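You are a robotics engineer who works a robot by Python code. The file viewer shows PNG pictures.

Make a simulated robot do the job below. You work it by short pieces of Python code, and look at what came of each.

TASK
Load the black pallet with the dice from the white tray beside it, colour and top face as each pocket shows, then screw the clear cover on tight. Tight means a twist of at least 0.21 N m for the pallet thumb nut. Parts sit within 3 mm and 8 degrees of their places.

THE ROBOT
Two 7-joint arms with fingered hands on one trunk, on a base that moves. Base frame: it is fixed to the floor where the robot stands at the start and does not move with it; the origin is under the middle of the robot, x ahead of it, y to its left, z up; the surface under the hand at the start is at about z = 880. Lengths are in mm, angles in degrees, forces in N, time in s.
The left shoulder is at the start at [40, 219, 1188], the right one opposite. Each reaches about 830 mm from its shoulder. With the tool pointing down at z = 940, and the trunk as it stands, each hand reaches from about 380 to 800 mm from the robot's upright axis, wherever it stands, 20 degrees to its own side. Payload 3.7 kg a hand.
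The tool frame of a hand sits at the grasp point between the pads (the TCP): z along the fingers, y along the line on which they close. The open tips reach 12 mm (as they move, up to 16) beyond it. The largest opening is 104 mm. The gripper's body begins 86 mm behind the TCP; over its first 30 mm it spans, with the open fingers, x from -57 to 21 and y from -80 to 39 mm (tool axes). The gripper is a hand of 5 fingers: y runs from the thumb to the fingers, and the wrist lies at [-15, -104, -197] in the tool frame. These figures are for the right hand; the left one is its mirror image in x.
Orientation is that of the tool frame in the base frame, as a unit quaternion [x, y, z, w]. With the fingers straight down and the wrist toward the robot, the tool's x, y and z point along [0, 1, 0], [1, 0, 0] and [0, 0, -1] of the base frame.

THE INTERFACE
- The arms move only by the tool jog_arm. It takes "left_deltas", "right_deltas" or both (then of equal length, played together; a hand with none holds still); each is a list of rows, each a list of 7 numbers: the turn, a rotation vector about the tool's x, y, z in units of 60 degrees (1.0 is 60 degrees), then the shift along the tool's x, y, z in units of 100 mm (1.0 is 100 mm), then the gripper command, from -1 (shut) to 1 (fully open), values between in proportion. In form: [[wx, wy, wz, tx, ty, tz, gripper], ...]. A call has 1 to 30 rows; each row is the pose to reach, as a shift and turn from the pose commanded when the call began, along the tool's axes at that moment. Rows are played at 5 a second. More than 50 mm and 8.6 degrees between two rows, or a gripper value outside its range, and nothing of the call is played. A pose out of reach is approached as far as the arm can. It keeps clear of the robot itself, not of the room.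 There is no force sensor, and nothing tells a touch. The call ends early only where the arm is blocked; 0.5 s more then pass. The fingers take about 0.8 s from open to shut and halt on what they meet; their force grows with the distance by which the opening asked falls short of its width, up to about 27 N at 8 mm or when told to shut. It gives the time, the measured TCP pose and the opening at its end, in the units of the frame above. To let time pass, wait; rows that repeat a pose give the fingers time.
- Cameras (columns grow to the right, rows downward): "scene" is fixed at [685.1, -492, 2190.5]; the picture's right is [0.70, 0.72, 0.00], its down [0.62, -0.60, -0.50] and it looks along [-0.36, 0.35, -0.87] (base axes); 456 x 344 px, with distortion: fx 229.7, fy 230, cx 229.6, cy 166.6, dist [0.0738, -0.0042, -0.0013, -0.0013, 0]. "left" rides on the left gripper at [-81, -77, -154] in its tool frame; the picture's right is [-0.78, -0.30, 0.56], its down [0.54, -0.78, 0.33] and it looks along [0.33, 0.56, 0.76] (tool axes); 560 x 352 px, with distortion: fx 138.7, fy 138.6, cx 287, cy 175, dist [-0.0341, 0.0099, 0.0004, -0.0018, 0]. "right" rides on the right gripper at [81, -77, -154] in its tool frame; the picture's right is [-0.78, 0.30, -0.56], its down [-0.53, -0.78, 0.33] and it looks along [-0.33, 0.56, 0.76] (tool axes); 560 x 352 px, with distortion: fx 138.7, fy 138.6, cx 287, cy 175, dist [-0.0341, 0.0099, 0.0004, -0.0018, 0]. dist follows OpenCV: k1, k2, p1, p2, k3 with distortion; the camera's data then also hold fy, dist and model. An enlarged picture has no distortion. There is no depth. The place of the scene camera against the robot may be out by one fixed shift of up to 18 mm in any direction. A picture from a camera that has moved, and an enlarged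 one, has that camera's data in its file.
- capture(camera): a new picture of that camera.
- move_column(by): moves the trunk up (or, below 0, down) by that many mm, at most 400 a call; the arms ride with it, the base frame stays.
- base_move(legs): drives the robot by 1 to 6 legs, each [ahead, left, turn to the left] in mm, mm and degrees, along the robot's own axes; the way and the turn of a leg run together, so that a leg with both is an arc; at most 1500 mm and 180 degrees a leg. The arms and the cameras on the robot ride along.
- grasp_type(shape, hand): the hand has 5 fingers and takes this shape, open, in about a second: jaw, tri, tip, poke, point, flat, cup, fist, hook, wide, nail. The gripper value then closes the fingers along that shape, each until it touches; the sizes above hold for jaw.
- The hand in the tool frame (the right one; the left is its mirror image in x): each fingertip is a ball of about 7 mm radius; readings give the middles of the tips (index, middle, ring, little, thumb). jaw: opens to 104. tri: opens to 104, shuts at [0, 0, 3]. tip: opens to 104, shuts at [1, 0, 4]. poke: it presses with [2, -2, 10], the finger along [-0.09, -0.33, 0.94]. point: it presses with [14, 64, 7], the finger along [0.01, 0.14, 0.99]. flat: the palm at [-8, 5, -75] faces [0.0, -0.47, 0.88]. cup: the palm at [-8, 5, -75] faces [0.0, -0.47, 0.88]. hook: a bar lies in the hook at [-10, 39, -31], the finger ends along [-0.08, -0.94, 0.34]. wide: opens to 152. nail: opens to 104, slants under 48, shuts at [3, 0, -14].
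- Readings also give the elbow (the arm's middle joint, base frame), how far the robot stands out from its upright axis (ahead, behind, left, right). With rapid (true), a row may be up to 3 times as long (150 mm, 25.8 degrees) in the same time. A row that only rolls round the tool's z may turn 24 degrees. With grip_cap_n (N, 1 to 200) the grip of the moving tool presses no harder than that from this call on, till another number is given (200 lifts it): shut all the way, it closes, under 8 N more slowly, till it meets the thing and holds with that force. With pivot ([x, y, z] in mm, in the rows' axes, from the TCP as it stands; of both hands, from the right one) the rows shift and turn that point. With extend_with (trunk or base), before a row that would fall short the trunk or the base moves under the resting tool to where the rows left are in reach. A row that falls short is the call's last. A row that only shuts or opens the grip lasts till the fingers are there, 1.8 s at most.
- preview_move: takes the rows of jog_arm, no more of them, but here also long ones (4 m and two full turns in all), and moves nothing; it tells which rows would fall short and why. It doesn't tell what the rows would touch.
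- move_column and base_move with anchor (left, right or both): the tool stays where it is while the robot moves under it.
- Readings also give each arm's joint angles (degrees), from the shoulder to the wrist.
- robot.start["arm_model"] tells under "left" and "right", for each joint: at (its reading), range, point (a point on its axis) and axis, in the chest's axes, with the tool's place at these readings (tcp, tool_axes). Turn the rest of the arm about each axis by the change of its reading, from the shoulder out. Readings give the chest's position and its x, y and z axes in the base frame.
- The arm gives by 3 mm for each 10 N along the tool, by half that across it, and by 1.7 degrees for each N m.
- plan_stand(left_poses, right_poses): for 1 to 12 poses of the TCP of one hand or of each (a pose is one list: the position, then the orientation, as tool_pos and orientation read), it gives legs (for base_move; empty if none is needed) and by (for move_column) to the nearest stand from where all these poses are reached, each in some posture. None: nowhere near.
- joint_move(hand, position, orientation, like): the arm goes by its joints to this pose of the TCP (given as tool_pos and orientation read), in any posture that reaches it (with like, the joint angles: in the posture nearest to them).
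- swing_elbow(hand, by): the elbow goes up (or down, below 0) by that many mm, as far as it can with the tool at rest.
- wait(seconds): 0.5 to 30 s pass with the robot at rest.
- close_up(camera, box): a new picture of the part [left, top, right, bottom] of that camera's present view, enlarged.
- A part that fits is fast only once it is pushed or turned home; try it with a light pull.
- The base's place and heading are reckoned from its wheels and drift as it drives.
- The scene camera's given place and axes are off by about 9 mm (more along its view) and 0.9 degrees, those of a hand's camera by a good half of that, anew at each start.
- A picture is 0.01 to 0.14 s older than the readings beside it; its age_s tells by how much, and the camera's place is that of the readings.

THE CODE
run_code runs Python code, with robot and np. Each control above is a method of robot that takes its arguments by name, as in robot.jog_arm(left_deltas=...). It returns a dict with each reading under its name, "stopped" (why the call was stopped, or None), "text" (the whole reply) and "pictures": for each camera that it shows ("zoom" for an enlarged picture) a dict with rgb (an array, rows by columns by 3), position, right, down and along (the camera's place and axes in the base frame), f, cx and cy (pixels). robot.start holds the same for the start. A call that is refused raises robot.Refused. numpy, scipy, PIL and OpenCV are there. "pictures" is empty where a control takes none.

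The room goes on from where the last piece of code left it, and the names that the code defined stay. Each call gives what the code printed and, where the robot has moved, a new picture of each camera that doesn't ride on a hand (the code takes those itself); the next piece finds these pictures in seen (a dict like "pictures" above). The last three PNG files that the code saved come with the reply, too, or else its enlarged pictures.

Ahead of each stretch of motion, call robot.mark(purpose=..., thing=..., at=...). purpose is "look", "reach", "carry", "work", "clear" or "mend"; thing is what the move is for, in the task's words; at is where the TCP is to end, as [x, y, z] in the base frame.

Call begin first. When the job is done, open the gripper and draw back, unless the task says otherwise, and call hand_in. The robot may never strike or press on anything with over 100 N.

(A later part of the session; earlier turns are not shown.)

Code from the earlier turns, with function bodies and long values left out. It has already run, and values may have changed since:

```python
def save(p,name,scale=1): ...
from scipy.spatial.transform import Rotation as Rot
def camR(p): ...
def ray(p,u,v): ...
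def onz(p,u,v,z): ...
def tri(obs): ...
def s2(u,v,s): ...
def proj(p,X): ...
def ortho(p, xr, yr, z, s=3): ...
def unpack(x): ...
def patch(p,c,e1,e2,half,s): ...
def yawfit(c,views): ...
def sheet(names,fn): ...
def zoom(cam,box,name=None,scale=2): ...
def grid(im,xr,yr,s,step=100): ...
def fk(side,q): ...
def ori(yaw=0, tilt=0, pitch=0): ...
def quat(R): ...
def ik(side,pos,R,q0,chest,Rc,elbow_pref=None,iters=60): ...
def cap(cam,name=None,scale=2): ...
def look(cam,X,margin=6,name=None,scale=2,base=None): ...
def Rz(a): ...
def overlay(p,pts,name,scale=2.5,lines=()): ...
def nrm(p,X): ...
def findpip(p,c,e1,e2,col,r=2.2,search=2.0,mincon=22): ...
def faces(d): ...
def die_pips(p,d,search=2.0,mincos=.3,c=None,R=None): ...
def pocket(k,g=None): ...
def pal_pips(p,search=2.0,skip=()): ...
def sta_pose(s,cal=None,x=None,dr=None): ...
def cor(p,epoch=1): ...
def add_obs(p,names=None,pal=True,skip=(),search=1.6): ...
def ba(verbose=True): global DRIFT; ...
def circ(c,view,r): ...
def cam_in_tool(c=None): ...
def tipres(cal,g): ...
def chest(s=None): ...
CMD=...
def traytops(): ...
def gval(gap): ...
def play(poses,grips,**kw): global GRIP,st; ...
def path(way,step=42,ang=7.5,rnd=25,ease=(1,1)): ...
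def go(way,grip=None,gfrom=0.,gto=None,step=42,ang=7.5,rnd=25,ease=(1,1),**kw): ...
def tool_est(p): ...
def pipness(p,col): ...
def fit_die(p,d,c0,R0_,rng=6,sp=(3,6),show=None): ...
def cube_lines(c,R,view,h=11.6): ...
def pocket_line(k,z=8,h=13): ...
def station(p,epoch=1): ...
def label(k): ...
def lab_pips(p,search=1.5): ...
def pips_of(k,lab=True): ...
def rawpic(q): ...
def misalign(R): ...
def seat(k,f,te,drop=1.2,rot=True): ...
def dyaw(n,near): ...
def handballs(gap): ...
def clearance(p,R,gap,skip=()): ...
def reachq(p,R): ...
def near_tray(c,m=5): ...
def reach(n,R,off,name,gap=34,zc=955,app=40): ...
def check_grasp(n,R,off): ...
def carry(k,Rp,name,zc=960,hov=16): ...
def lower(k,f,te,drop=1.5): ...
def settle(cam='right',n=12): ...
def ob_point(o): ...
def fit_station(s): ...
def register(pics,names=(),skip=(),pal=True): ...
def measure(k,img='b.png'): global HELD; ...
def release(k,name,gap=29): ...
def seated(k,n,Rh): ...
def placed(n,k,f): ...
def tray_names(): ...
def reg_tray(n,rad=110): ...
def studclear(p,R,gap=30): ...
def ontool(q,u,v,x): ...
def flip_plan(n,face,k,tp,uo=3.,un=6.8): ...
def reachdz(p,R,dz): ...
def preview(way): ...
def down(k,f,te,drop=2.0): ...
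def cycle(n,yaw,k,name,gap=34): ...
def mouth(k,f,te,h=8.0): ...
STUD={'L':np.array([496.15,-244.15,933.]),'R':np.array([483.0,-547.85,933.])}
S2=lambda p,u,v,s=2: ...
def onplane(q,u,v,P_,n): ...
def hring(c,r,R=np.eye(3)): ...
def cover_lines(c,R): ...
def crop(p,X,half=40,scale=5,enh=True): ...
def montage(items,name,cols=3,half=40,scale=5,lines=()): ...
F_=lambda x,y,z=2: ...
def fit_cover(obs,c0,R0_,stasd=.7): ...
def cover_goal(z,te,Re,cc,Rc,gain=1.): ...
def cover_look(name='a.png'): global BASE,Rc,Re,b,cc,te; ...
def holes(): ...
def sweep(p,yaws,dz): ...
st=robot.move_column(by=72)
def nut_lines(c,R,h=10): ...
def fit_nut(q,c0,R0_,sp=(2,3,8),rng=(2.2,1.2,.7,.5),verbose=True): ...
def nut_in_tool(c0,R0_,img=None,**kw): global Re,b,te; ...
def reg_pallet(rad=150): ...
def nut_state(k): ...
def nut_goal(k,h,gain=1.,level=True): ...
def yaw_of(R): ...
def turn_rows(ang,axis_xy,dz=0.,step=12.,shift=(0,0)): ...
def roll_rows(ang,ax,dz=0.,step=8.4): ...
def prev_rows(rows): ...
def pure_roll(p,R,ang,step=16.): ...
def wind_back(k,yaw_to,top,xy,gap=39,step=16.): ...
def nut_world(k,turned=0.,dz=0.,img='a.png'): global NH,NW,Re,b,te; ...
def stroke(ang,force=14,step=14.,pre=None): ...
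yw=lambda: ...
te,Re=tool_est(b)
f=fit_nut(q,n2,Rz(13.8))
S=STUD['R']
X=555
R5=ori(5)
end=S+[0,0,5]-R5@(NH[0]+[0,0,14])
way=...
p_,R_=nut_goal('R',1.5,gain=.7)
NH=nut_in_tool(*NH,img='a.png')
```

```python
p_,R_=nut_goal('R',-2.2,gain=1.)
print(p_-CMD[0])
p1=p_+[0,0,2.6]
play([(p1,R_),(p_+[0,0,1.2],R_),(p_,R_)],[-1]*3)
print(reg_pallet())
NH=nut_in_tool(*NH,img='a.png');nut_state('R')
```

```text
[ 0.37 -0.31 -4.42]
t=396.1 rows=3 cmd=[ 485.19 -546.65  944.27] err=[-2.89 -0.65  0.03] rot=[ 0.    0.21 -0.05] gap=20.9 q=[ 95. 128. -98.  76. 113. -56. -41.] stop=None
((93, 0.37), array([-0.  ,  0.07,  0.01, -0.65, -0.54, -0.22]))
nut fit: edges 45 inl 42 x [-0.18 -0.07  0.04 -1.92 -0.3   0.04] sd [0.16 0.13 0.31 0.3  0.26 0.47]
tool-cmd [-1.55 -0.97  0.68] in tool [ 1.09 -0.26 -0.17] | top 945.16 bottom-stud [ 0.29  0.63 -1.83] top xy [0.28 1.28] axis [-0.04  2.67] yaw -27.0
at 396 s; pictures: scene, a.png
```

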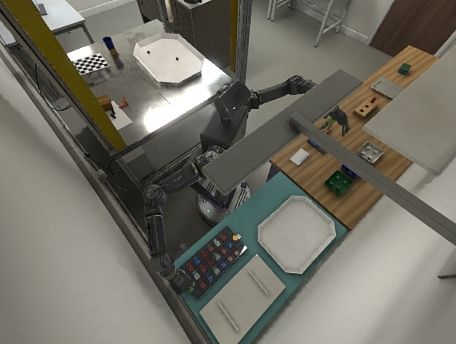

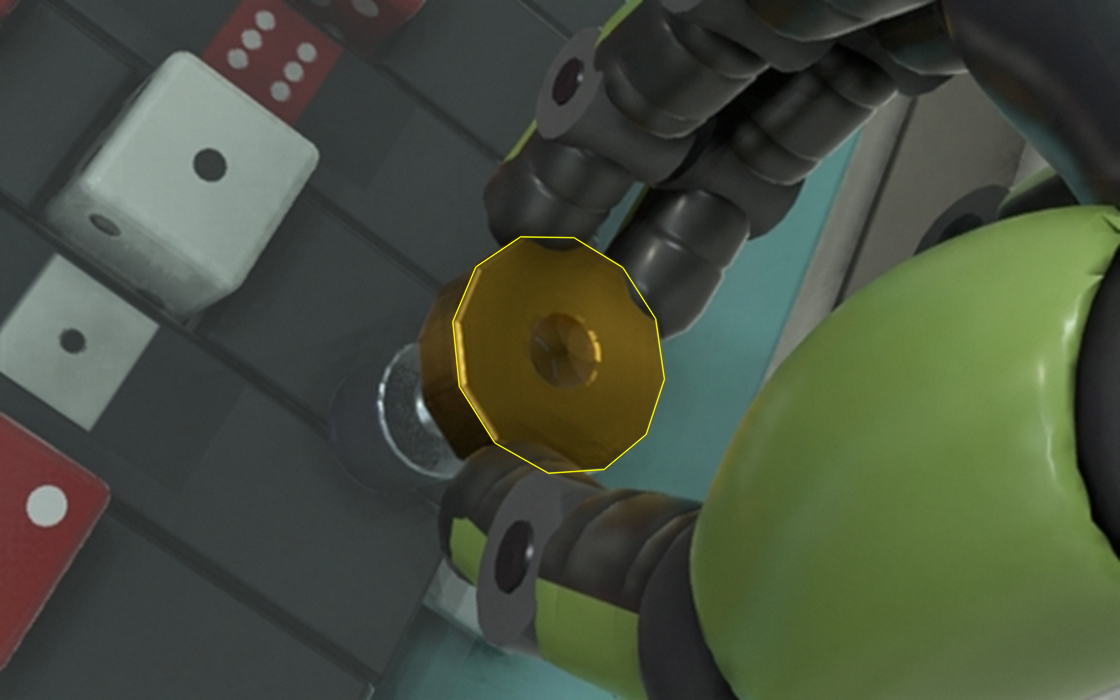

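```python
p0=CMD[0]+[-.2,-1.0,0];R_=CMD[1]
play([(p0+[0,0,-z],R_) for z in (1,3,5.5,8,9.6)],[-1]*5)
print(reg_pallet())
NH=nut_in_tool(*NH,img='a.png');nut_state('R')
```

```text
t=397.3 rows=5 cmd=[ 484.99 -547.65  934.67] err=[-2.39 -0.65  1.33] rot=[-0.15  0.04  0.03] gap=20.4 q=[  96.  128. -100.   75.  113.  -55.  -42.] stop=None
((90, 0.36), array([ 0.02,  0.11,  0.06, -0.04, -0.54,  1.72]))
nut fit: edges 45 inl 41 x [-0.57 -0.49  0.2   2.66 -0.2   1.54] sd [0.18 0.15 0.34 0.3  0.26 0.49]
tool-cmd [-1.19 -0.62  1.57] in tool [ 0.65 -0.87 -0.38] | top 936.64 bottom-stud [ -0.05   0.14 -10.36] top xy [-0.12  0.14] axis [-0.32  0.  ] yaw -25.5
at 397 s; pictures: scene, a.png
```

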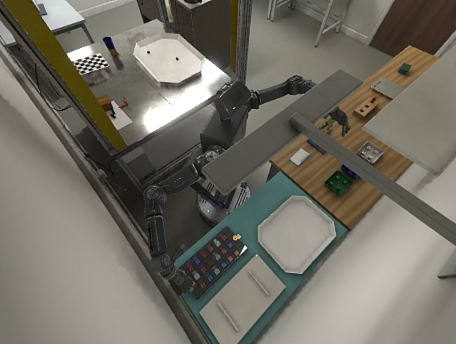

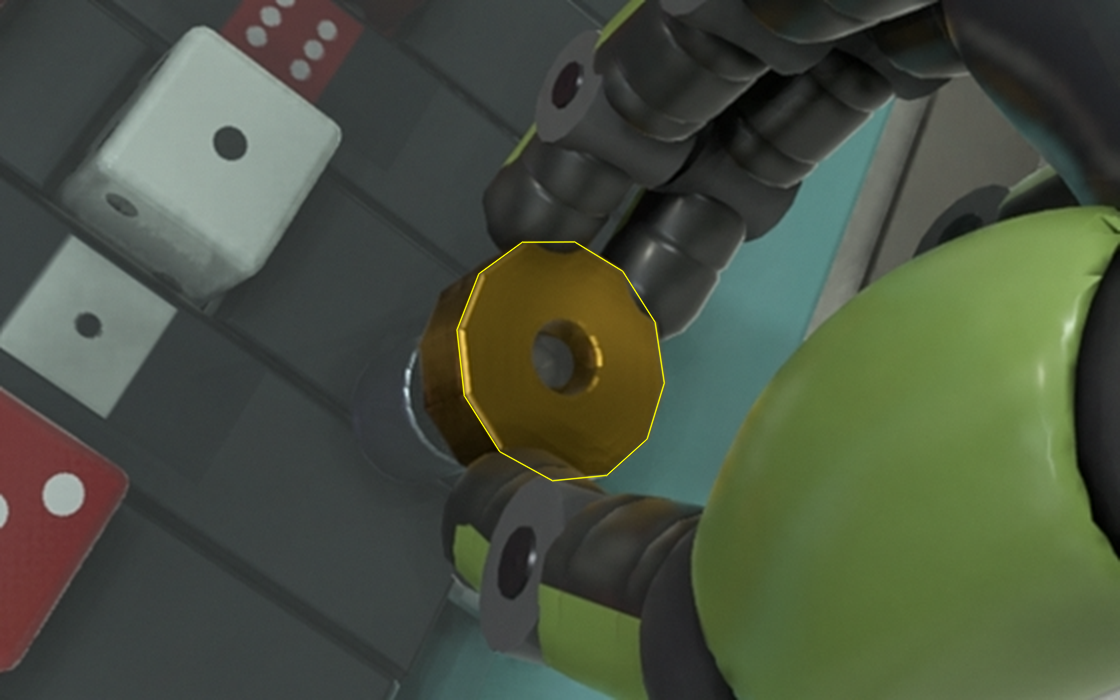

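```python
NW=dict(c=te+Re@NH[0],R=Re@NH[1])
XYR=S[:2]+[1.0,.5]
p=np.r_[XYR,933.9];R1=ori(0)
for a in (-150,-165,-180,-195):
    rows=[(p,R1)]+pure_roll(p,R1,a,14)
    print(a,prev_rows(rows))
for y in (5,-30,-60,-90,-120,-150,-170): print(y,reachq(p,ori(y)))
```

```text
-150 every row is in reach
right fingertips at the last pose, as now bent (base frame): [[473.0, -562.0, 930.0], [465.0, -547.0, 931.0], [474.0, -524.0, 1000.0], [469.0, -513.0, 1004.0], [499.0, -537.0, 931.0]]
-165 every row is in reach
right fingertips at the last pose, as now bent (base frame): [[470.0, -559.0, 930.0], [466.0, -543.0, 931.0], [480.0, -522.0, 1000.0], [478.0, -510.0, 1004.0], [501.0, -542.0, 931.0]]
-180 right hand would fall short: row 15 (row 15: joint 1, 3 at its end (1 is at the shoulder); short by 2.0 mm and 108.0 degrees; another posture of the arm reaches the last pose; with extend_with the robot looks for a place from which the rows are in reach)
right fingertips at the last pose, as now bent (base frame): [[467.0, -555.0, 930.0], [468.0, -538.0, 931.0], [487.0, -522.0, 1000.0], [488.0, -510.0, 1004.0], [502.0, -546.0, 931.0]]
-195 right hand would fall short: row 15, 16 (row 15: joint 3 at its end (1 is at the shoulder); short by 1.0 mm and 102.0 degrees; another posture of the arm reaches the last pose; with extend_with the robot looks for a place from which the rows are in reach)
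right fingertips at the last pose, as now bent (base frame): [[465.0, -551.0, 930.0], [471.0, -535.0, 931.0], [493.0, -524.0, 1000.0], [497.0, -513.0, 1004.0], [502.0, -551.0, 931.0]]
5 (array([ 107.,  130., -100.,   77.,  100.,  -60.,  -38.]), np.float64(0.0), array([ 131., -419., 1131.]))
-30 (array([ 60., 129., -98.,  94.,  89., -24.,  28.]), np.float64(0.0), array([ 150., -415., 1278.]))
-60 (array([ 54., 125., -92.,  99.,  62., -42.,  84.]), np.float64(0.0), array([ 175., -415., 1287.]))
-90 (array([ 52., 118., -85.,  96.,  65., -66., 108.]), np.float64(0.0), array([ 213., -418., 1273.]))
-120 (array([ 39., 110., -72.,  84.,  78., -81., 127.]), np.float64(0.0), array([ 265., -411., 1265.]))
-150 (array([ 31., 101., -61.,  66.,  88., -97., 141.]), np.float64(0.0), array([ 303., -405., 1234.]))
-170 (array([  46.,   94.,  -67.,   51.,   87., -108.,  150.]), np.float64(0.0), array([ 322., -400., 1197.]))
at 397 s; pictures: scene
```

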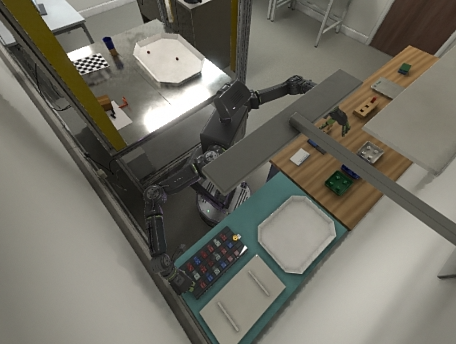

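```python
robot.mark(purpose='work',thing='second thumb nut',at=[float(v) for v in p])
rows=[(p,R1)]+pure_roll(p,R1,-150,13)
play(rows,[-1]*len(rows),grip_cap_n=13)
nut_world('R',-155,-.8)
```

```text
t=400.5 rows=14 cmd=[ 484.   -547.35  933.9 ] err=[-2.1   0.45  0.8 ] rot=[ 0.29  0.5  -0.  ] gap=19.9 q=[  72.  100.  -88.   67.   76. -105.  139.] stop=None
  marks (74, 0.55) hand yaw -150.0 tool-cmd [-0.98  0.02  1.26] dyaw 0.15 | nut top 935.51 xy [-0.13  0.54] in tool [-0.1   0.12 -0.34] lag(mod30) 0.5
at 401 s; pictures: scene, a.png
```

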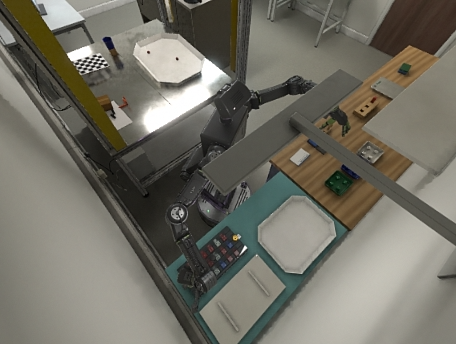

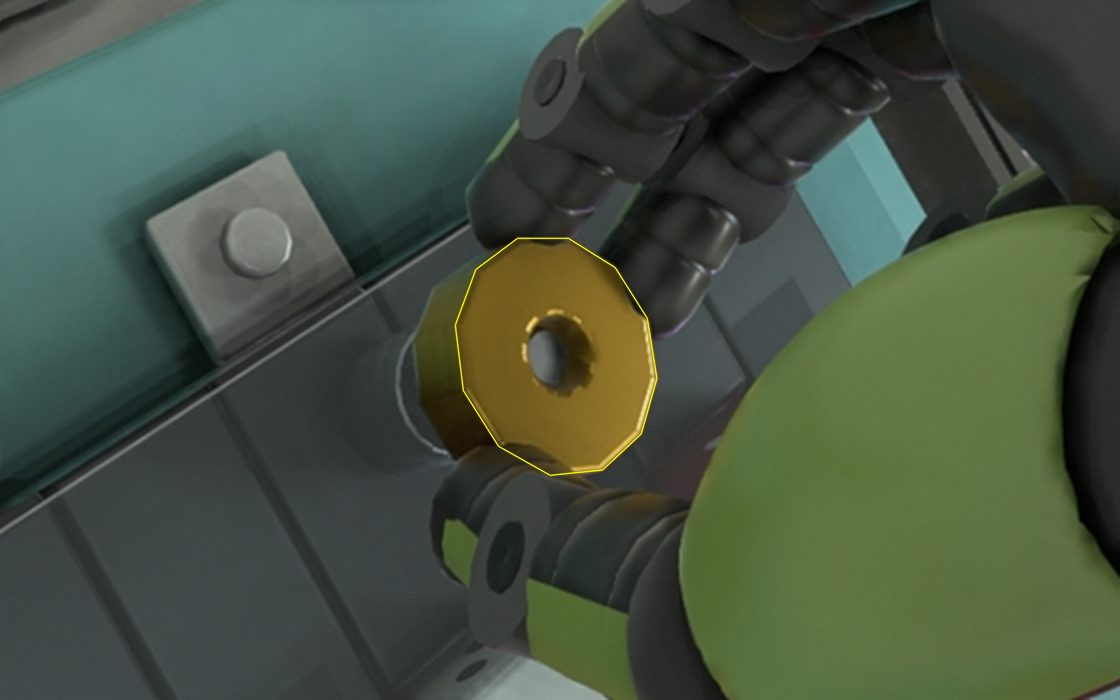

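```python
p=np.r_[XYR,934.2]
rows=[(p,ori(-145))]+pure_roll(p,ori(-145),153,16)
print(prev_rows(rows))
wind_back('R',8,934.2,XYR)
nut_world('R',img=None)
print(prev_rows(pure_roll(CMD[0],CMD[1],-165,14)))
```

```text
every row is in reach
right fingertips at the last pose, as now bent (base frame): [[497.0, -536.0, 930.0], [499.0, -554.0, 930.0], [482.0, -573.0, 1000.0], [483.0, -585.0, 1004.0], [464.0, -551.0, 931.0]]
t=404.4 rows=13 cmd=[ 484.   -547.35  934.2 ] err=[-0.1   0.25  1.3 ] rot=[ 0.11 -0.4   0.03] gap=39.6 q=[  95.  128. -100.   76.  114.  -55.  -46.] stop=None
  marks (93, 0.35) hand yaw 8.0 tool-cmd [0.03 0.75 1.22] dyaw 0.20 | nut top 936.13 xy [-0.13  0.21] in tool [-0.86 -1.29 -0.72] lag(mod30) 0.1
every row is in reach
right fingertips at the last pose, as now bent (base frame): [[462.0, -566.0, 930.0], [455.0, -550.0, 930.0], [480.0, -522.0, 990.0], [476.0, -511.0, 996.0], [509.0, -537.0, 931.0]]
at 404 s; pictures: scene, 1128_zoom.png, 1131_zoom.png
```

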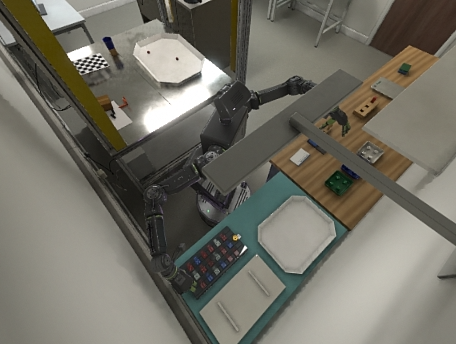

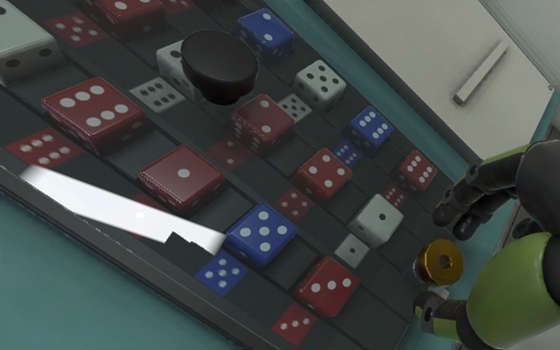

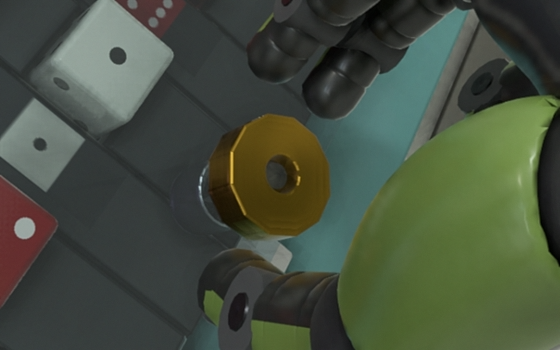

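```python
XYR=S[:2]+[.6,.1]
for i in range(3):
    stroke(-165)
    ztop=NW['c'][2]-.57
    wind_back('R',8,max(ztop-1.7,930.0),XYR)
    lag=nut_world('R',-165,-.57,img='a.png' if i==2 else None)
    if abs(lag)>6: break
```

```text
t=408.2 rows=14 cmd=[ 484.   -547.35  934.2 ] err=[-2.2  -0.25  0.3 ] rot=[-0.19  0.13 -0.16] gap=18.4 q=[  73.   98.  -89.   63.   78. -108.  144.] stop=None
t=412.1 rows=13 cmd=[ 483.6  -547.75  933.86] err=[-0.8  -1.55 -0.26] rot=[0.   0.   0.19] gap=40.6 q=[  96.  128. -100.   76.  114.  -55.  -46.] stop=None
  marks (92, 0.38) hand yaw 8.0 tool-cmd [0.3  0.14 0.01] dyaw 0.13 | nut top 935.53 xy [-0.08  0.1 ] in tool [-0.01 -0.98 -1.65] lag(mod30) 1.2
t=415.9 rows=14 cmd=[ 483.6  -547.75  933.86] err=[-1.8   1.25 -1.26] rot=[0.03 0.25 0.  ] gap=19.0 q=[  73.   98.  -90.   62.   78. -107.  144.] stop=None
t=420.1 rows=13 cmd=[ 483.6  -547.75  933.26] err=[-1.3   1.25 -0.96] rot=[ 0.25 -0.06  0.11] gap=38.7 q=[  96.  128. -101.   75.  114.  -55.  -46.] stop=None
  marks (98, 0.38) hand yaw 8.0 tool-cmd [-0.35  0.36  0.05] dyaw 0.13 | nut top 934.87 xy [-0.02  0.11] in tool [-0.31 -0.32 -1.56] lag(mod30) -12.6
at 420 s; pictures: scene, 1141_zoom.png, 1146_zoom.png, 1149_zoom.png
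```

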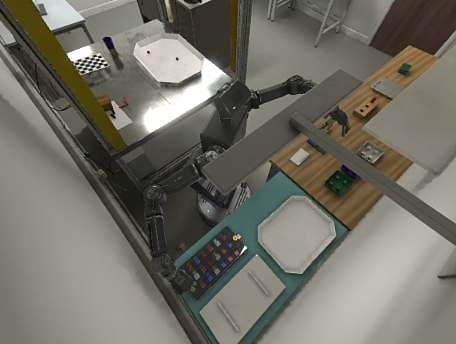

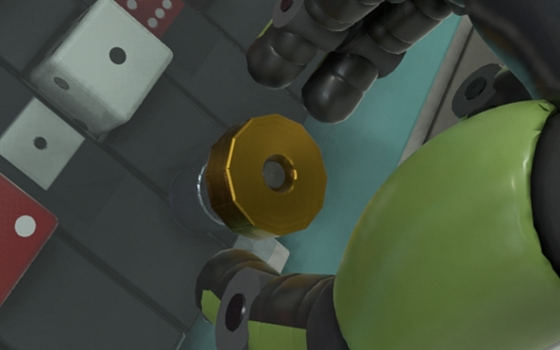

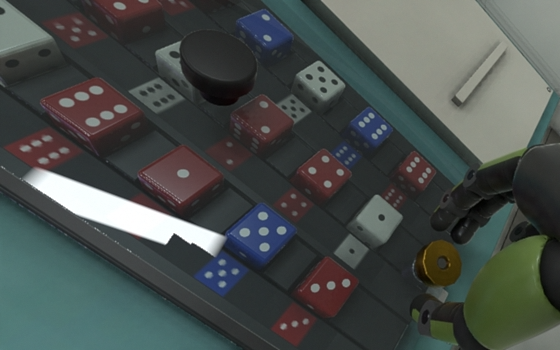

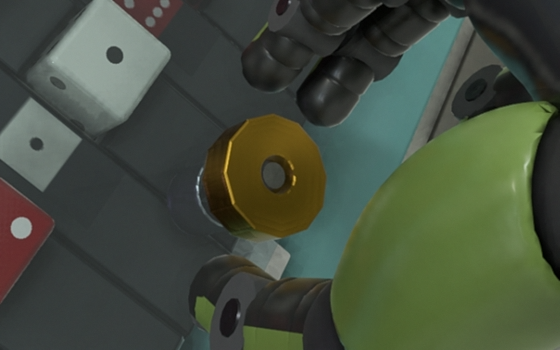

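```python
for i in range(5):
    z0=NW['c'][2]
    stroke(-165)
    wind_back('R',8,max(z0-.57-1.2,930.5),XYR)
    lag=nut_world('R',-165,-.57,img='a.png')
    if NW['c'][2]<931.9 or z0-NW['c'][2]<.1: break
```

```text
t=423.9 rows=14 cmd=[ 483.6  -547.75  933.26] err=[-2.    1.25 -1.16] rot=[-0.19  0.13  0.  ] gap=18.5 q=[  72.   99.  -89.   63.   78. -107.  144.] stop=None
t=427.9 rows=13 cmd=[ 483.6  -547.75  933.1 ] err=[-1.5   1.65 -0.8 ] rot=[-0.06 -0.25  0.03] gap=40.2 q=[  95.  128. -100.   76.  114.  -54.  -46.] stop=None
  marks (96, 0.39) hand yaw 8.0 tool-cmd [-0.52  0.89  0.27] dyaw 0.11 | nut top 934.64 xy [-0.13  0.16] in tool [-0.8  -0.32 -1.26] lag(mod30) 2.5
t=432.5 rows=14 cmd=[ 483.6  -547.75  933.1 ] err=[-1.1   0.75  0.7 ] rot=[0.16 0.45 0.1 ] gap=19.6 q=[  70.   98.  -87.   63.   79. -107.  144.] stop=None
t=437.1 rows=13 cmd=[ 483.6  -547.75  932.87] err=[0.3  0.15 0.23] rot=[ 0.26 -0.23 -0.13] gap=39.5 q=[  94.  128. -100.   76.  115.  -54.  -46.] stop=None
  marks (99, 0.37) hand yaw 8.0 tool-cmd [-0.12 -0.49  0.08] dyaw -0.10 | nut top 933.83 xy [-0.12  0.2 ] in tool [ 0.67 -0.51 -0.88] lag(mod30) 4.7
t=441.0 rows=14 cmd=[ 483.6  -547.75  932.87] err=[-0.7   0.25 -0.47] rot=[-0.35  0.09  0.16] gap=19.3 q=[  72.   98.  -89.   62.   78. -106.  144.] stop=None
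t=445.0 rows=13 cmd=[ 483.6  -547.75  932.06] err=[-0.9  -0.05 -0.76] rot=[ 0.1  -0.24  0.35] gap=38.6 q=[  95.  128. -101.   75.  115.  -54.  -47.] stop=None
  marks (93, 0.37) hand yaw 8.0 tool-cmd [-0.42 -0.46 -0.38] dyaw 0.38 | nut top 933.38 xy [-0.12  0.18] in tool [ 0.58 -0.2  -1.69] lag(mod30) 13.3
t=448.9 rows=14 cmd=[ 483.6  -547.75  932.06] err=[-1.9   0.55 -0.96] rot=[-0.13  0.64 -0.16] gap=18.0 q=[  67.   98.  -85.   62.   80. -106.  144.] stop=None
t=452.9 rows=13 cmd=[ 483.6  -547.75  931.61] err=[ 1.2  -1.25  2.29] rot=[ 0.18 -0.31  0.19] gap=39.7 q=[  93.  128. -101.   75.  117.  -53.  -47.] stop=None
  marks (93, 0.37) hand yaw 8.0 tool-cmd [ 0.77 -0.14  1.43] dyaw -0.03 | nut top 932.82 xy [-0.07  0.11] in tool [ 0.34 -1.4   0.21] lag(mod30) 4.6
t=456.8 rows=14 cmd=[ 483.6  -547.75  931.61] err=[-0.6   0.05 -0.41] rot=[ 0.03  0.25 -0.16] gap=19.7 q=[  62.   98.  -82.   62.   81. -105.  144.] stop=None
t=460.7 rows=13 cmd=[ 483.6  -547.75  931.05] err=[-1.6   0.05  0.35] rot=[0.15 0.17 0.03] gap=40.0 q=[  91.  128. -101.   75.  119.  -52.  -48.] stop=None
  marks (93, 0.39) hand yaw 8.0 tool-cmd [-0.15 -0.61  0.54] dyaw 0.14 | nut top 932.18 xy [-0.01  0.08] in tool [ 0.65 -0.37 -0.59] lag(mod30) 14.5
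at 461 s; pictures: scene, a.png
```

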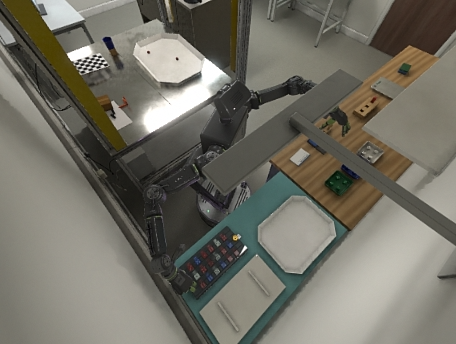

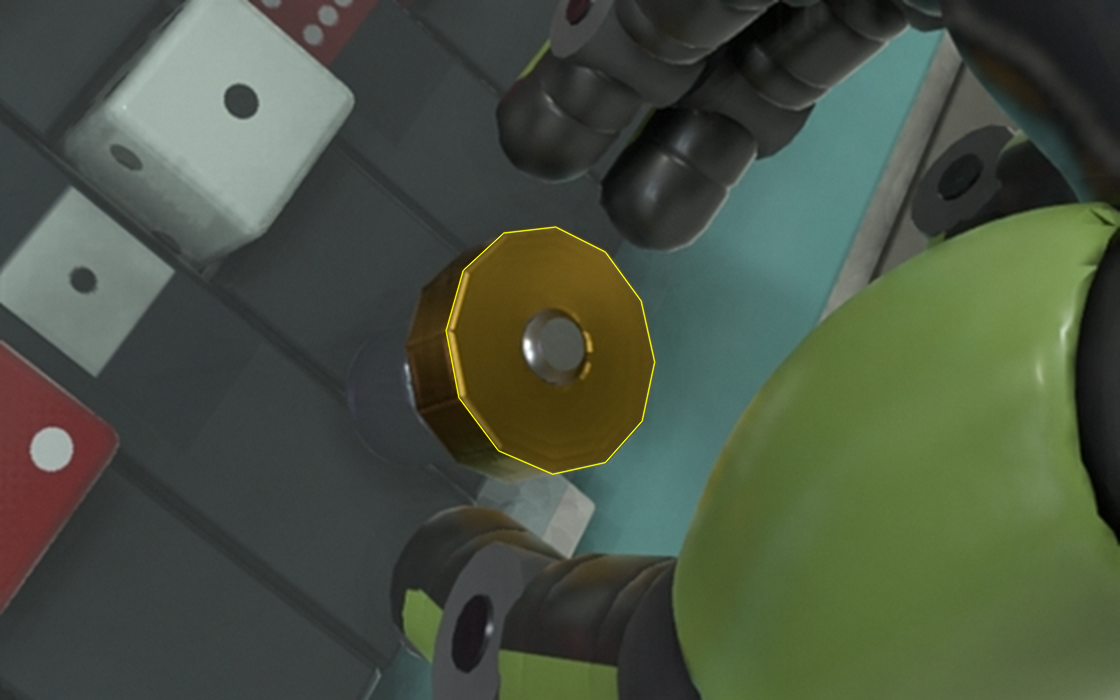

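```python
stroke(-165)
wind_back('R',8,930.5,XYR)
lag=nut_world('R',-165,-.57,img='a.png')
```

```text
t=464.6 rows=14 cmd=[ 483.6  -547.75  931.05] err=[-1.6   0.35 -0.85] rot=[-0.16  0.38  0.16] gap=17.6 q=[  56.   98.  -78.   62.   83. -104.  144.] stop=None
t=468.8 rows=13 cmd=[ 483.6  -547.75  930.5 ] err=[-1.2  -0.05 -0.2 ] rot=[ 0.02 -0.32  0.44] gap=38.7 q=[  90.  128. -101.   76.  120.  -51.  -49.] stop=None
  marks (92, 0.36) hand yaw 8.0 tool-cmd [-0.71  0.09  0.49] dyaw 0.43 | nut top 931.80 xy [-0.11  0.17] in tool [-0.02  0.   -0.81] lag(mod30) 13.9
at 469 s; pictures: scene, a.png
```

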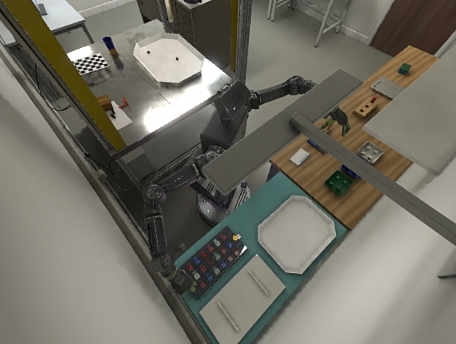

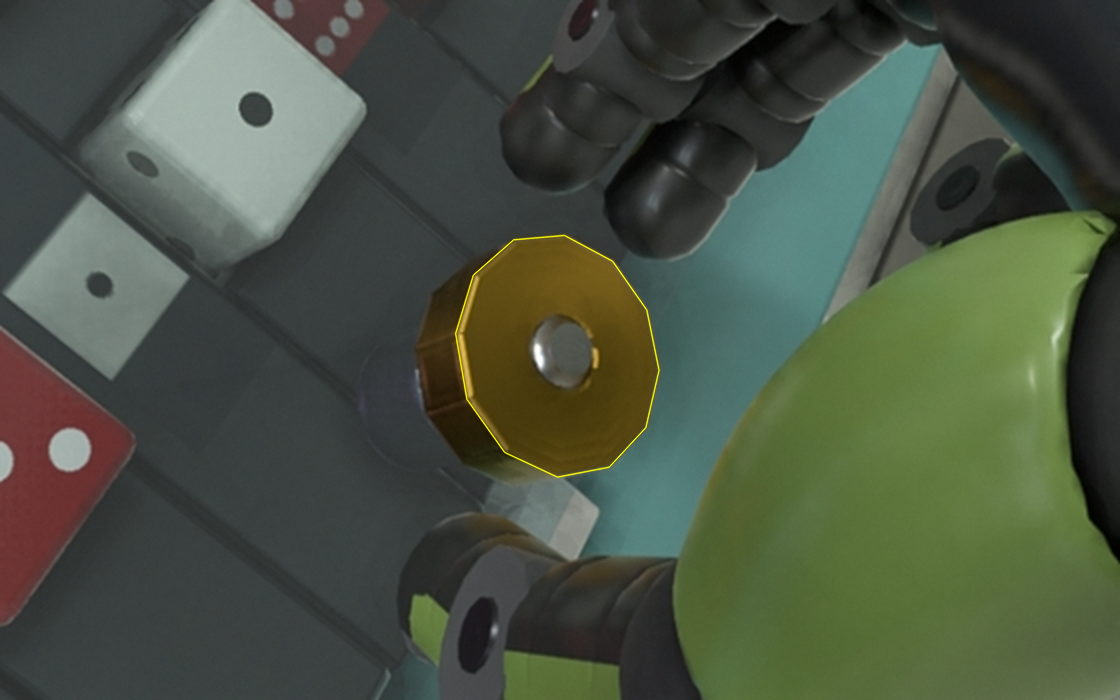

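```python
stroke(-160,force=40,step=12)
lag=nut_world('R',-160,-.5,img='a.png');print(st['right_fingertips'])
Rload=Re.copy()
```

```text
t=473.6 rows=16 cmd=[ 483.6  -547.75  930.5 ] err=[ 0.8  -1.55 -2.8 ] rot=[-0.45  0.14  0.66] gap=15.5 q=[  46.  101.  -72.   66.   84. -100.  142.] stop=None
  marks (72, 0.48) hand yaw -152.0 tool-cmd [ 1.33 -1.37 -1.19] dyaw 0.75 | nut top 930.56 xy [-0.27  0.58] in tool [-2.68  1.04 -1.26] lag(mod30) 11.8
[[10.4, 13.4, 3.3], [-10.7, 16.1, 4.5], [-24.8, -3.9, -65.7], [-37.3, -5.1, -70.9], [-5.5, -17.4, 1.6]]
at 474 s; pictures: scene, a.png
```

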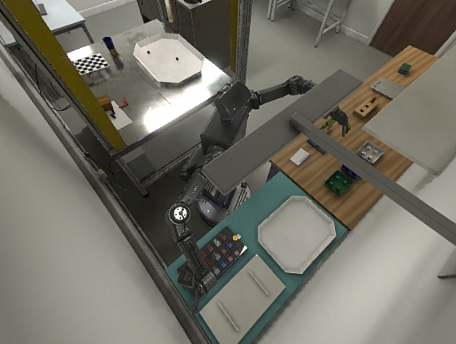

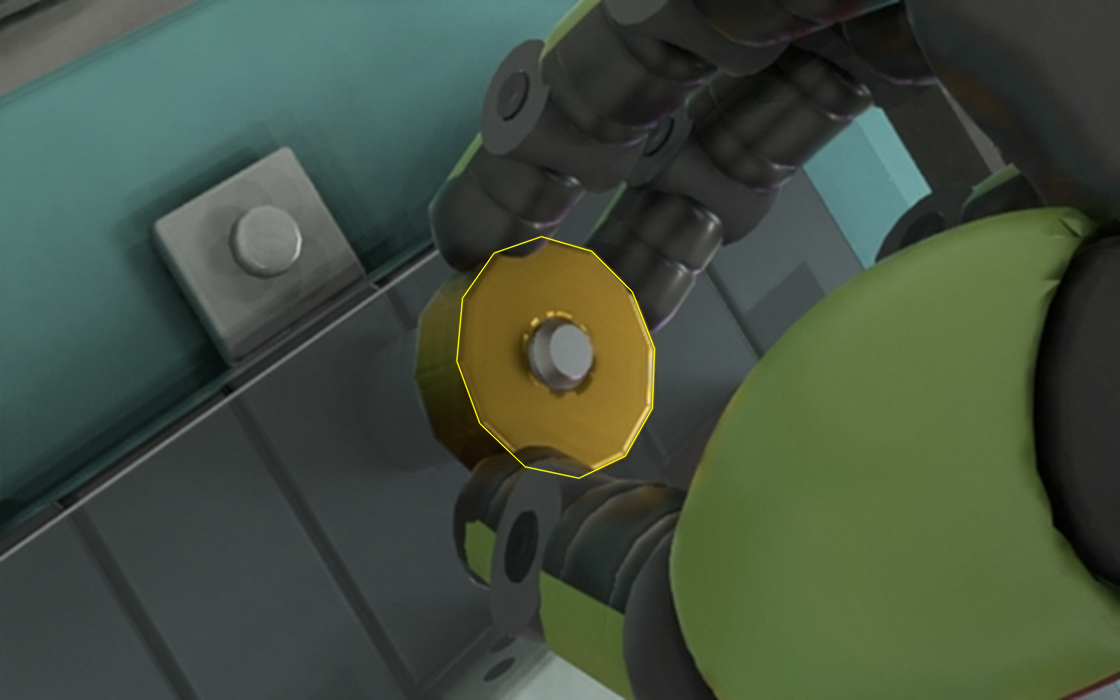

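```python
wind_back('R',-50,930.6,XYR)
y0=yw();nut_world('R',0,0,img=None);print('after regrip',yw()-y0)
for i in range(4):
    y0=yw()
    stroke(-24,force=40,step=8)
    nut_world('R',-10,0,img='a.png')
    d_=yw()-y0
    print('nut turned',d_, st['right_fingertips'])
    if i>=1 and d_>-5: break
Rload=Re.copy()
```

```text
t=476.9 rows=10 cmd=[ 483.6  -547.75  930.6 ] err=[-1.6   0.25 -0.3 ] rot=[-0.12  0.32  0.24] gap=38.9 q=[ 48. 127. -93.  99.  65. -29.  76.] stop=None
  marks (62, 0.41) hand yaw -50.0 tool-cmd [-0.47 -0.05 -0.75] dyaw 0.13 | nut top 931.38 xy [-0.05  0.36] in tool [ 0.05 -0.35 -1.53] lag(mod30) 1.1
after regrip 1.105713950831273
t=479.4 rows=5 cmd=[ 483.6  -547.75  930.6 ] err=[-0.4   0.65 -0.9 ] rot=[ 0.02 -0.11 -0.13] gap=14.4 q=[ 48. 123. -88. 100.  62. -50.  99.] stop=None
  marks (61, 0.41) hand yaw -74.0 tool-cmd [ 0.68  0.36 -0.69] dyaw -0.06 | nut top 931.60 xy [0.07 0.56] in tool [-1.13 -0.42 -1.7 ] lag(mod30) 9.7
nut turned -0.2804837863912155 [[12.2, 12.3, 3.9], [-12.1, 14.1, 2.7], [-25.1, -5.4, -65.5], [-36.1, -5.4, -70.3], [-4.6, -16.7, 2.2]]
t=480.9 rows=5 cmd=[ 483.6  -547.75  930.6 ] err=[-9.2   0.35  0.7 ] rot=[-0.07  0.58  0.09] gap=13.9 q=[ 47. 117. -82.  94.  68. -69. 114.] stop=None
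time: 480.9
left_tool_pos: [492.5, 476.5, 1203.2]
left_orientation: [0.543, 0.84, 0.0, 0.0]
left_finger_gap: 103.8
left_shape: jaw
left_fingertips: [[-5.9, 58.0, 3.5], [10.7, 59.0, 4.2], [27.9, 59.6, -0.1], [43.0, 56.7, -19.4], [-0.2, -59.5, 2.1]]
left_joint angles: [103.0, 38.4, -68.4, 88.3, 71.2, -95.4, 45.6]
left_elbow: [165.9, 558.3, 1253.9]
right_tool_pos: [474.4, -547.4, 931.3]
right_orientation: [0.998, -0.069, -0.005, 0.001]
right_finger_gap: 13.9
right_shape: tri
right_fingertips: [[4.4, 14.7, 4.7], [-10.0, 4.7, -0.7], [-24.8, -4.8, -66.2], [-37.2, -6.0, -71.2], [-2.3, -17.6, 1.7]]
right_joint angles: [47.4, 116.9, -82.5, 94.3, 68.2, -69.0, 113.9]
right_elbow: [225.7, -412.7, 1277.8]
right joints allow a turn about the tool's z of: [90.0, -60.0]
trunk travel left (down, up): [-425.0, 46.0]
robot x, y, heading: [63.2, 70.9, 24.2]
stands out: [633.0, 328.0, 478.0, 779.0]
chest position: [63.0, 73.7, 1188.0]
chest axes: [[0.9123, 0.4095, 0.0012], [-0.4095, 0.9123, -0.0002], [-0.0011, -0.0003, 1.0]]
Traceback (most recent call last):
  File "code133", line 5, in <module>
    stroke(-24,force=40,step=8)
    ~~~~~~^^^^^^^^^^^^^^^^^^^^^
  File "code99", line 6, in stroke
    play(rows+rr,gs+[-1]*len(rr),grip_cap_n=force)
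    ~~~~^^^^^^^^^^^^^^^^^^^^^^^^^^^^^^^^^^^^^^^^^^
RuntimeError: stopped or off
at 481 s; pictures: scene, a.png
```

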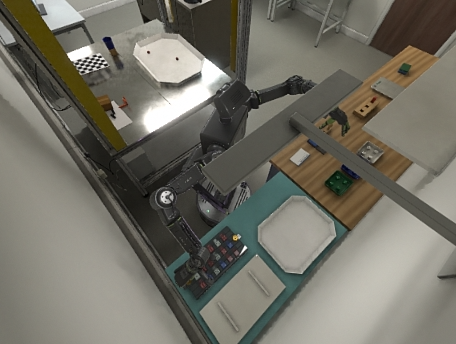

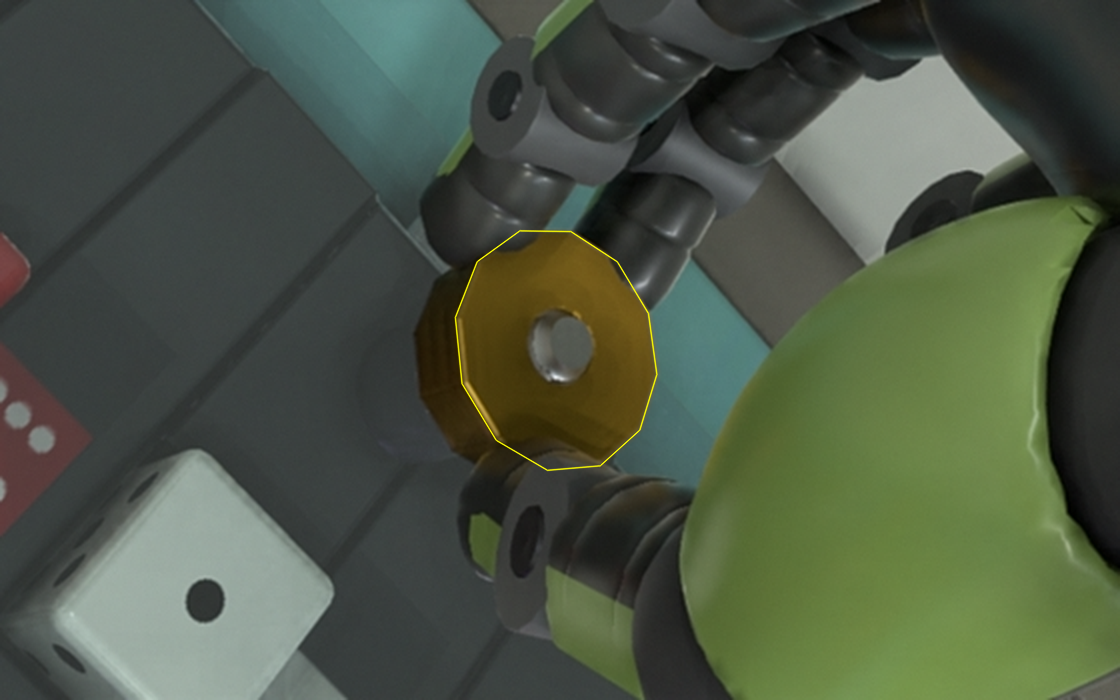

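```python
y0=yw()
nut_world('R',-10,0,img='a.png');print('nut turned',yw()-y0)
print(reg_pallet())
```

```text
marks (61, 0.56) hand yaw -98.0 tool-cmd [-6.9  -0.87 -0.27] dyaw 0.16 | nut top 931.95 xy [0.39 0.65] in tool [ 6.43 -2.31 -1.69] lag(mod30) 7.0
nut turned -3.0212591186958377
((63, 0.55), array([-0.17, -0.1 ,  0.05,  0.96, -0.32, -0.09]))
at 481 s; pictures: a.png
```

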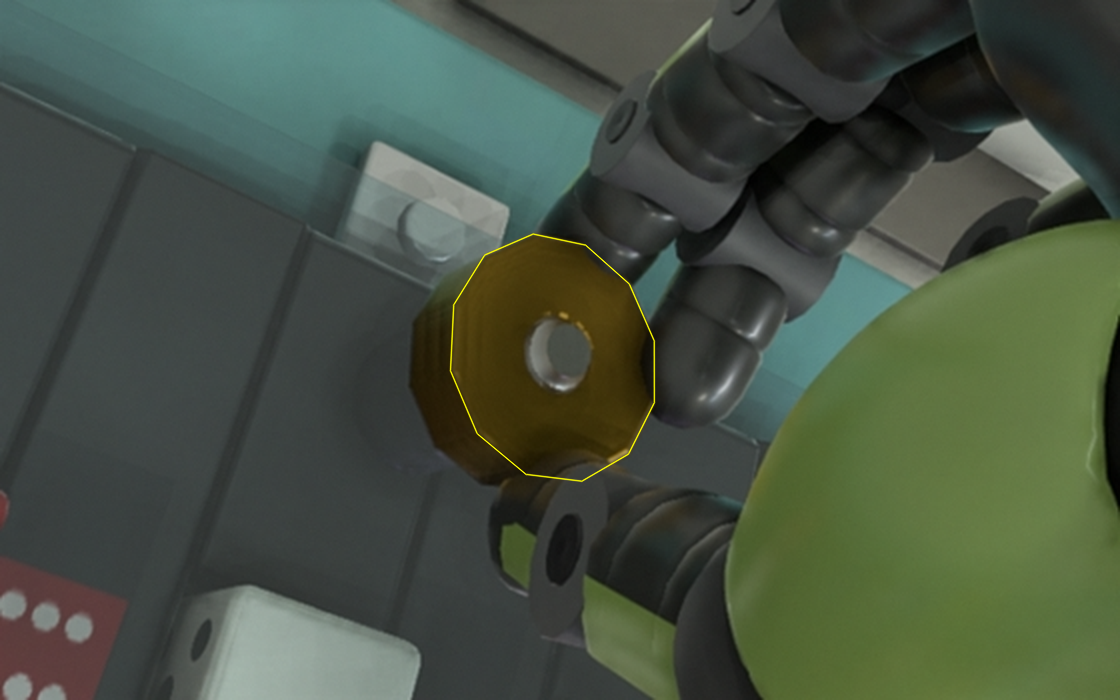

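```python
ya=-98+8+((yw()-(-90))%30)   # next yaw above with flats square to the fingers
print(yw(),ya)
robot.mark(purpose='work',thing='second thumb nut',at=[483.6,-547.8,930.5])
wind_back('R',ya,930.5,XYR,gap=40)
y0=yw();nut_world('R',0,0,img=None);print('after regrip',yw()-y0, 'nut rel. hand',(yw()-ya+15)%30-15)
for i in range(2):
    y0=yw()
    stroke(-14,force=40,step=7)
    nut_world('R',-5,0,img='a.png')
    print('nut turned',yw()-y0, st['right_fingertips'])
```

```text
-168.15772471914698 -78.15772471914698
t=483.0 rows=4 cmd=[ 483.6  -547.75  930.5 ] err=[-0.7  -0.65  1.5 ] rot=[-0.01  0.11  0.33] gap=38.7 q=[ 48. 122. -86.  99.  64. -54. 101.] stop=None
  marks (63, 0.4) hand yaw -78.2 tool-cmd [-0.48 -0.17  1.03] dyaw 0.22 | nut top 932.09 xy [0.19 0.77] in tool [ 0.24 -0.81 -0.57] lag(mod30) 0.6
after regrip 0.6424338483057284 nut rel. hand 0.6424338483057284
t=485.3 rows=4 cmd=[ 483.6  -547.75  930.5 ] err=[0.4  0.75 0.2 ] rot=[ 0.23 -0.    0.1 ] gap=15.0 q=[ 47. 118. -83.  96.  67. -64. 111.] stop=None
  marks (63, 0.49) hand yaw -92.2 tool-cmd [2.14 0.16 0.37] dyaw 0.16 | nut top 931.68 xy [0.25 0.51] in tool [-2.49 -0.17 -0.8 ] lag(mod30) 4.7
nut turned -0.29281031879477837 [[7.4, 14.1, 4.2], [-11.2, 15.2, 3.9], [-25.6, -6.1, -63.9], [-35.7, -7.8, -70.4], [-2.6, -18.6, 3.5]]
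t=486.4 rows=4 cmd=[ 483.6  -547.75  930.5 ] err=[1.7  0.85 0.  ] rot=[-0.15 -0.21  0.53] gap=14.1 q=[ 46. 115. -80.  92.  71. -74. 119.] stop=None
  marks (59, 0.59) hand yaw -106.2 tool-cmd [ 2.97 -0.37 -0.12] dyaw 0.86 | nut top 931.42 xy [0.17 0.35] in tool [-3.44  0.31 -1.05] lag(mod30) 4.5
nut turned -0.5176798650075796 [[9.1, 12.6, 3.8], [-11.2, 15.2, 3.9], [-25.7, -5.1, -65.0], [-36.2, -5.6, -70.9], [-5.7, -17.9, 1.8]]
at 486 s; pictures: scene, a.png
```

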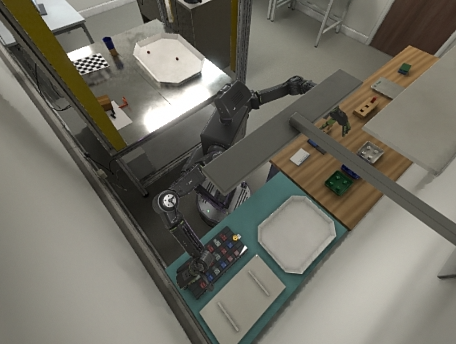

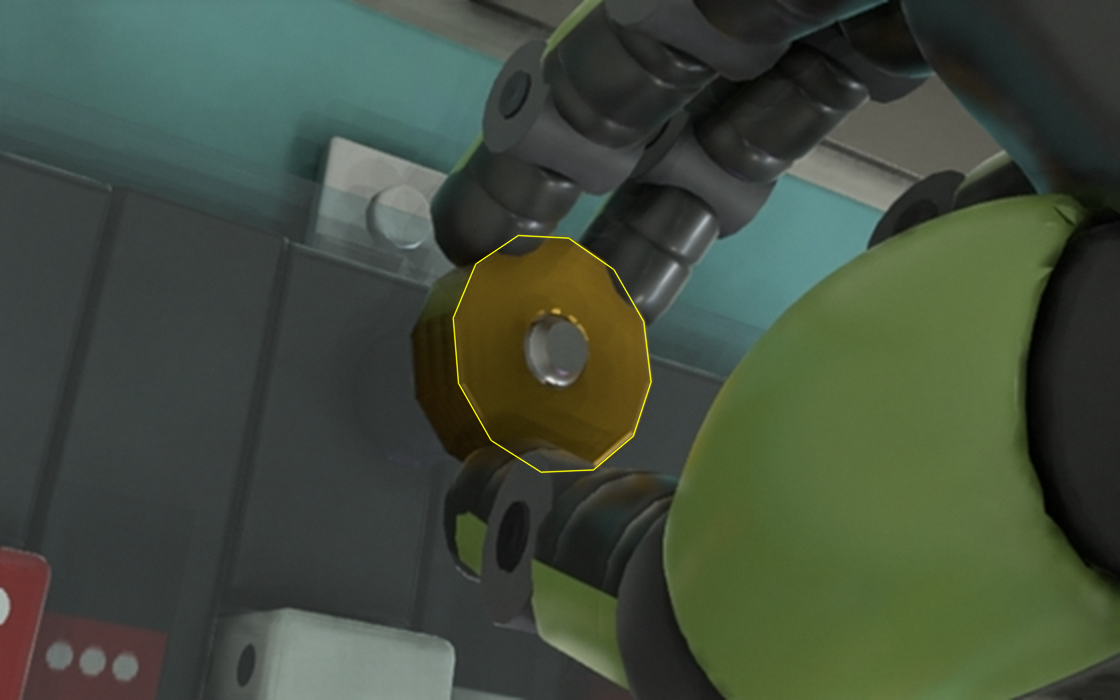

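```python
y0=yw()
stroke(-12,force=40,step=7)
nut_world('R',-5,0,img='b.png')
print('nut turned',yw()-y0, st['right_fingertips'])
Rload=Re.copy()
```

```text
t=487.7 rows=4 cmd=[ 483.6  -547.75  930.5 ] err=[ 2.8  -1.75 -0.9 ] rot=[-0.11 -0.44  0.86] gap=13.8 q=[ 46. 111. -77.  86.  74. -81. 125.] stop=None
  marks (65, 0.58) hand yaw -118.2 tool-cmd [ 3.5  -1.21 -0.31] dyaw 0.95 | nut top 931.41 xy [0.25 0.38] in tool [-4.09  0.44 -1.25] lag(mod30) 4.7
nut turned -0.2949817268547008 [[7.8, 12.5, 3.8], [-10.9, 16.7, 3.5], [-25.3, -3.4, -65.6], [-36.2, -5.6, -70.9], [-6.9, -16.9, 2.3]]
at 488 s; pictures: scene, b.png
```

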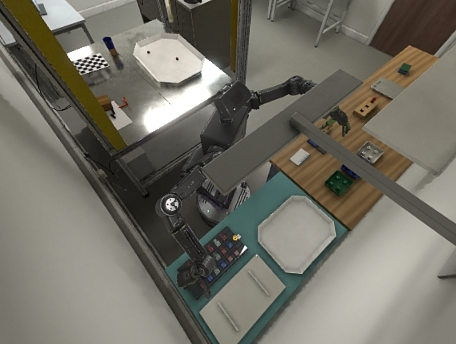

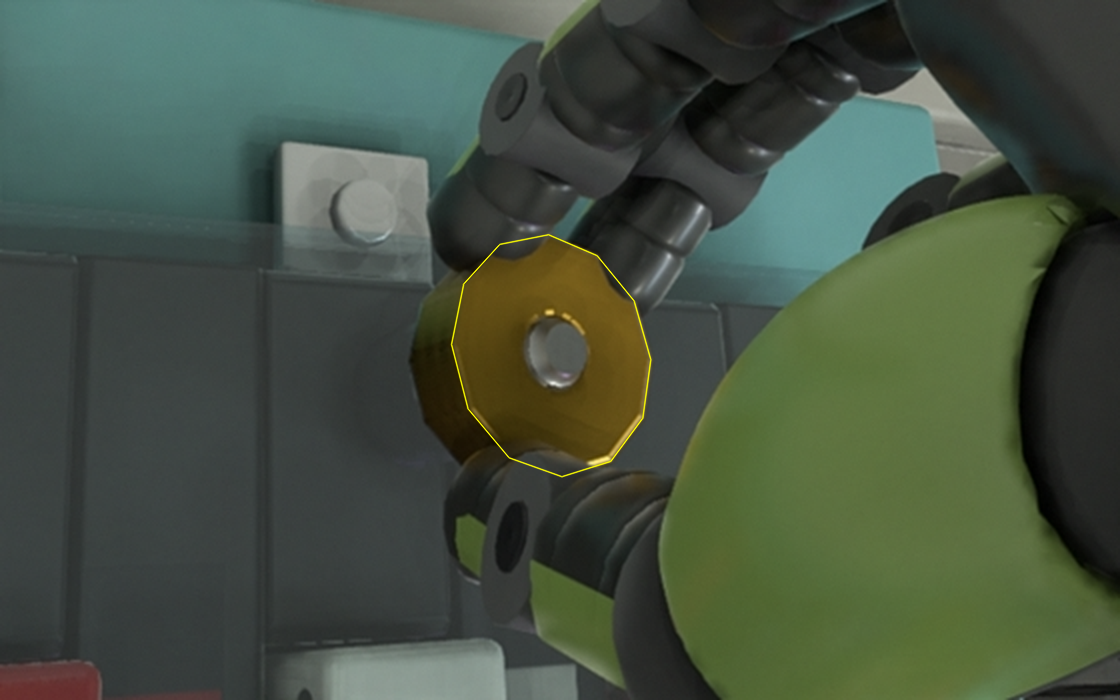

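```python
robot.mark(purpose='clear',thing='second thumb nut',at=[483.6,-547.8,930.5])
play([(CMD[0].copy(),CMD[1])],[gval(44)])
y0=yw()
nut_world('R',0,0)
print('nut turned',yw()-y0,'spring back',yaw_of(Re)-yaw_of(Rload))
way=[(CMD[0]+[0,0,30],ori(-116)),(np.array([478,-500,1000.]),ori(-95)),(np.array([470,-470,1060.]),ori(-70))]
print(preview(way))
for P,Y in (((470,-470,1060),-70),((430,-500,1060),-50),((400,-500,1080),-40),((380,-520,1080),-40)): print(P,Y,reachq(np.array(P,float),ori(Y)))
```

```text
t=489.2 rows=1 cmd=[ 483.6  -547.75  930.5 ] err=[-0.2   0.05 -1.  ] rot=[ 0.08 -0.14  0.14] gap=43.0 q=[ 46. 111. -77.  86.  75. -82. 125.] stop=None
  marks (64, 0.56) hand yaw -118.2 tool-cmd [ 0.66  0.21 -0.54] dyaw 0.24 | nut top 931.88 xy [0.38 0.5 ] in tool [-0.86  0.25 -1.92] lag(mod30) 0.7
nut turned 0.7416143470942416 spring back -0.7058962395084478
(9, 'every row is in reach\nright fingertips at the last pose, as now bent (base frame): [[487.0, -494.0, 1056.0], [470.0, -500.0, 1056.0], [443.0, -472.0, 1116.0], [432.0, -475.0, 1123.0], [459.0, -442.0, 1057.0]]')
(470, -470, 1060) -70 (array([ 63., 132., -68., 116.,  69., -79.,  86.]), np.float64(0.0), array([ 130., -408., 1284.]))
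(430, -500, 1060) -50 (array([ 90., 140., -76., 114.,  68., -78.,  49.]), np.float64(0.0), array([  66., -404., 1192.]))
(400, -500, 1080) -40 (array([103., 143., -72., 114.,  71., -86.,  29.]), np.float64(0.0), array([  56., -395., 1140.]))
(380, -520, 1080) -40 (array([107., 145., -70., 111.,  71., -88.,  23.]), np.float64(0.0), array([  52., -390., 1123.]))
at 489 s; pictures: scene, a.png
```

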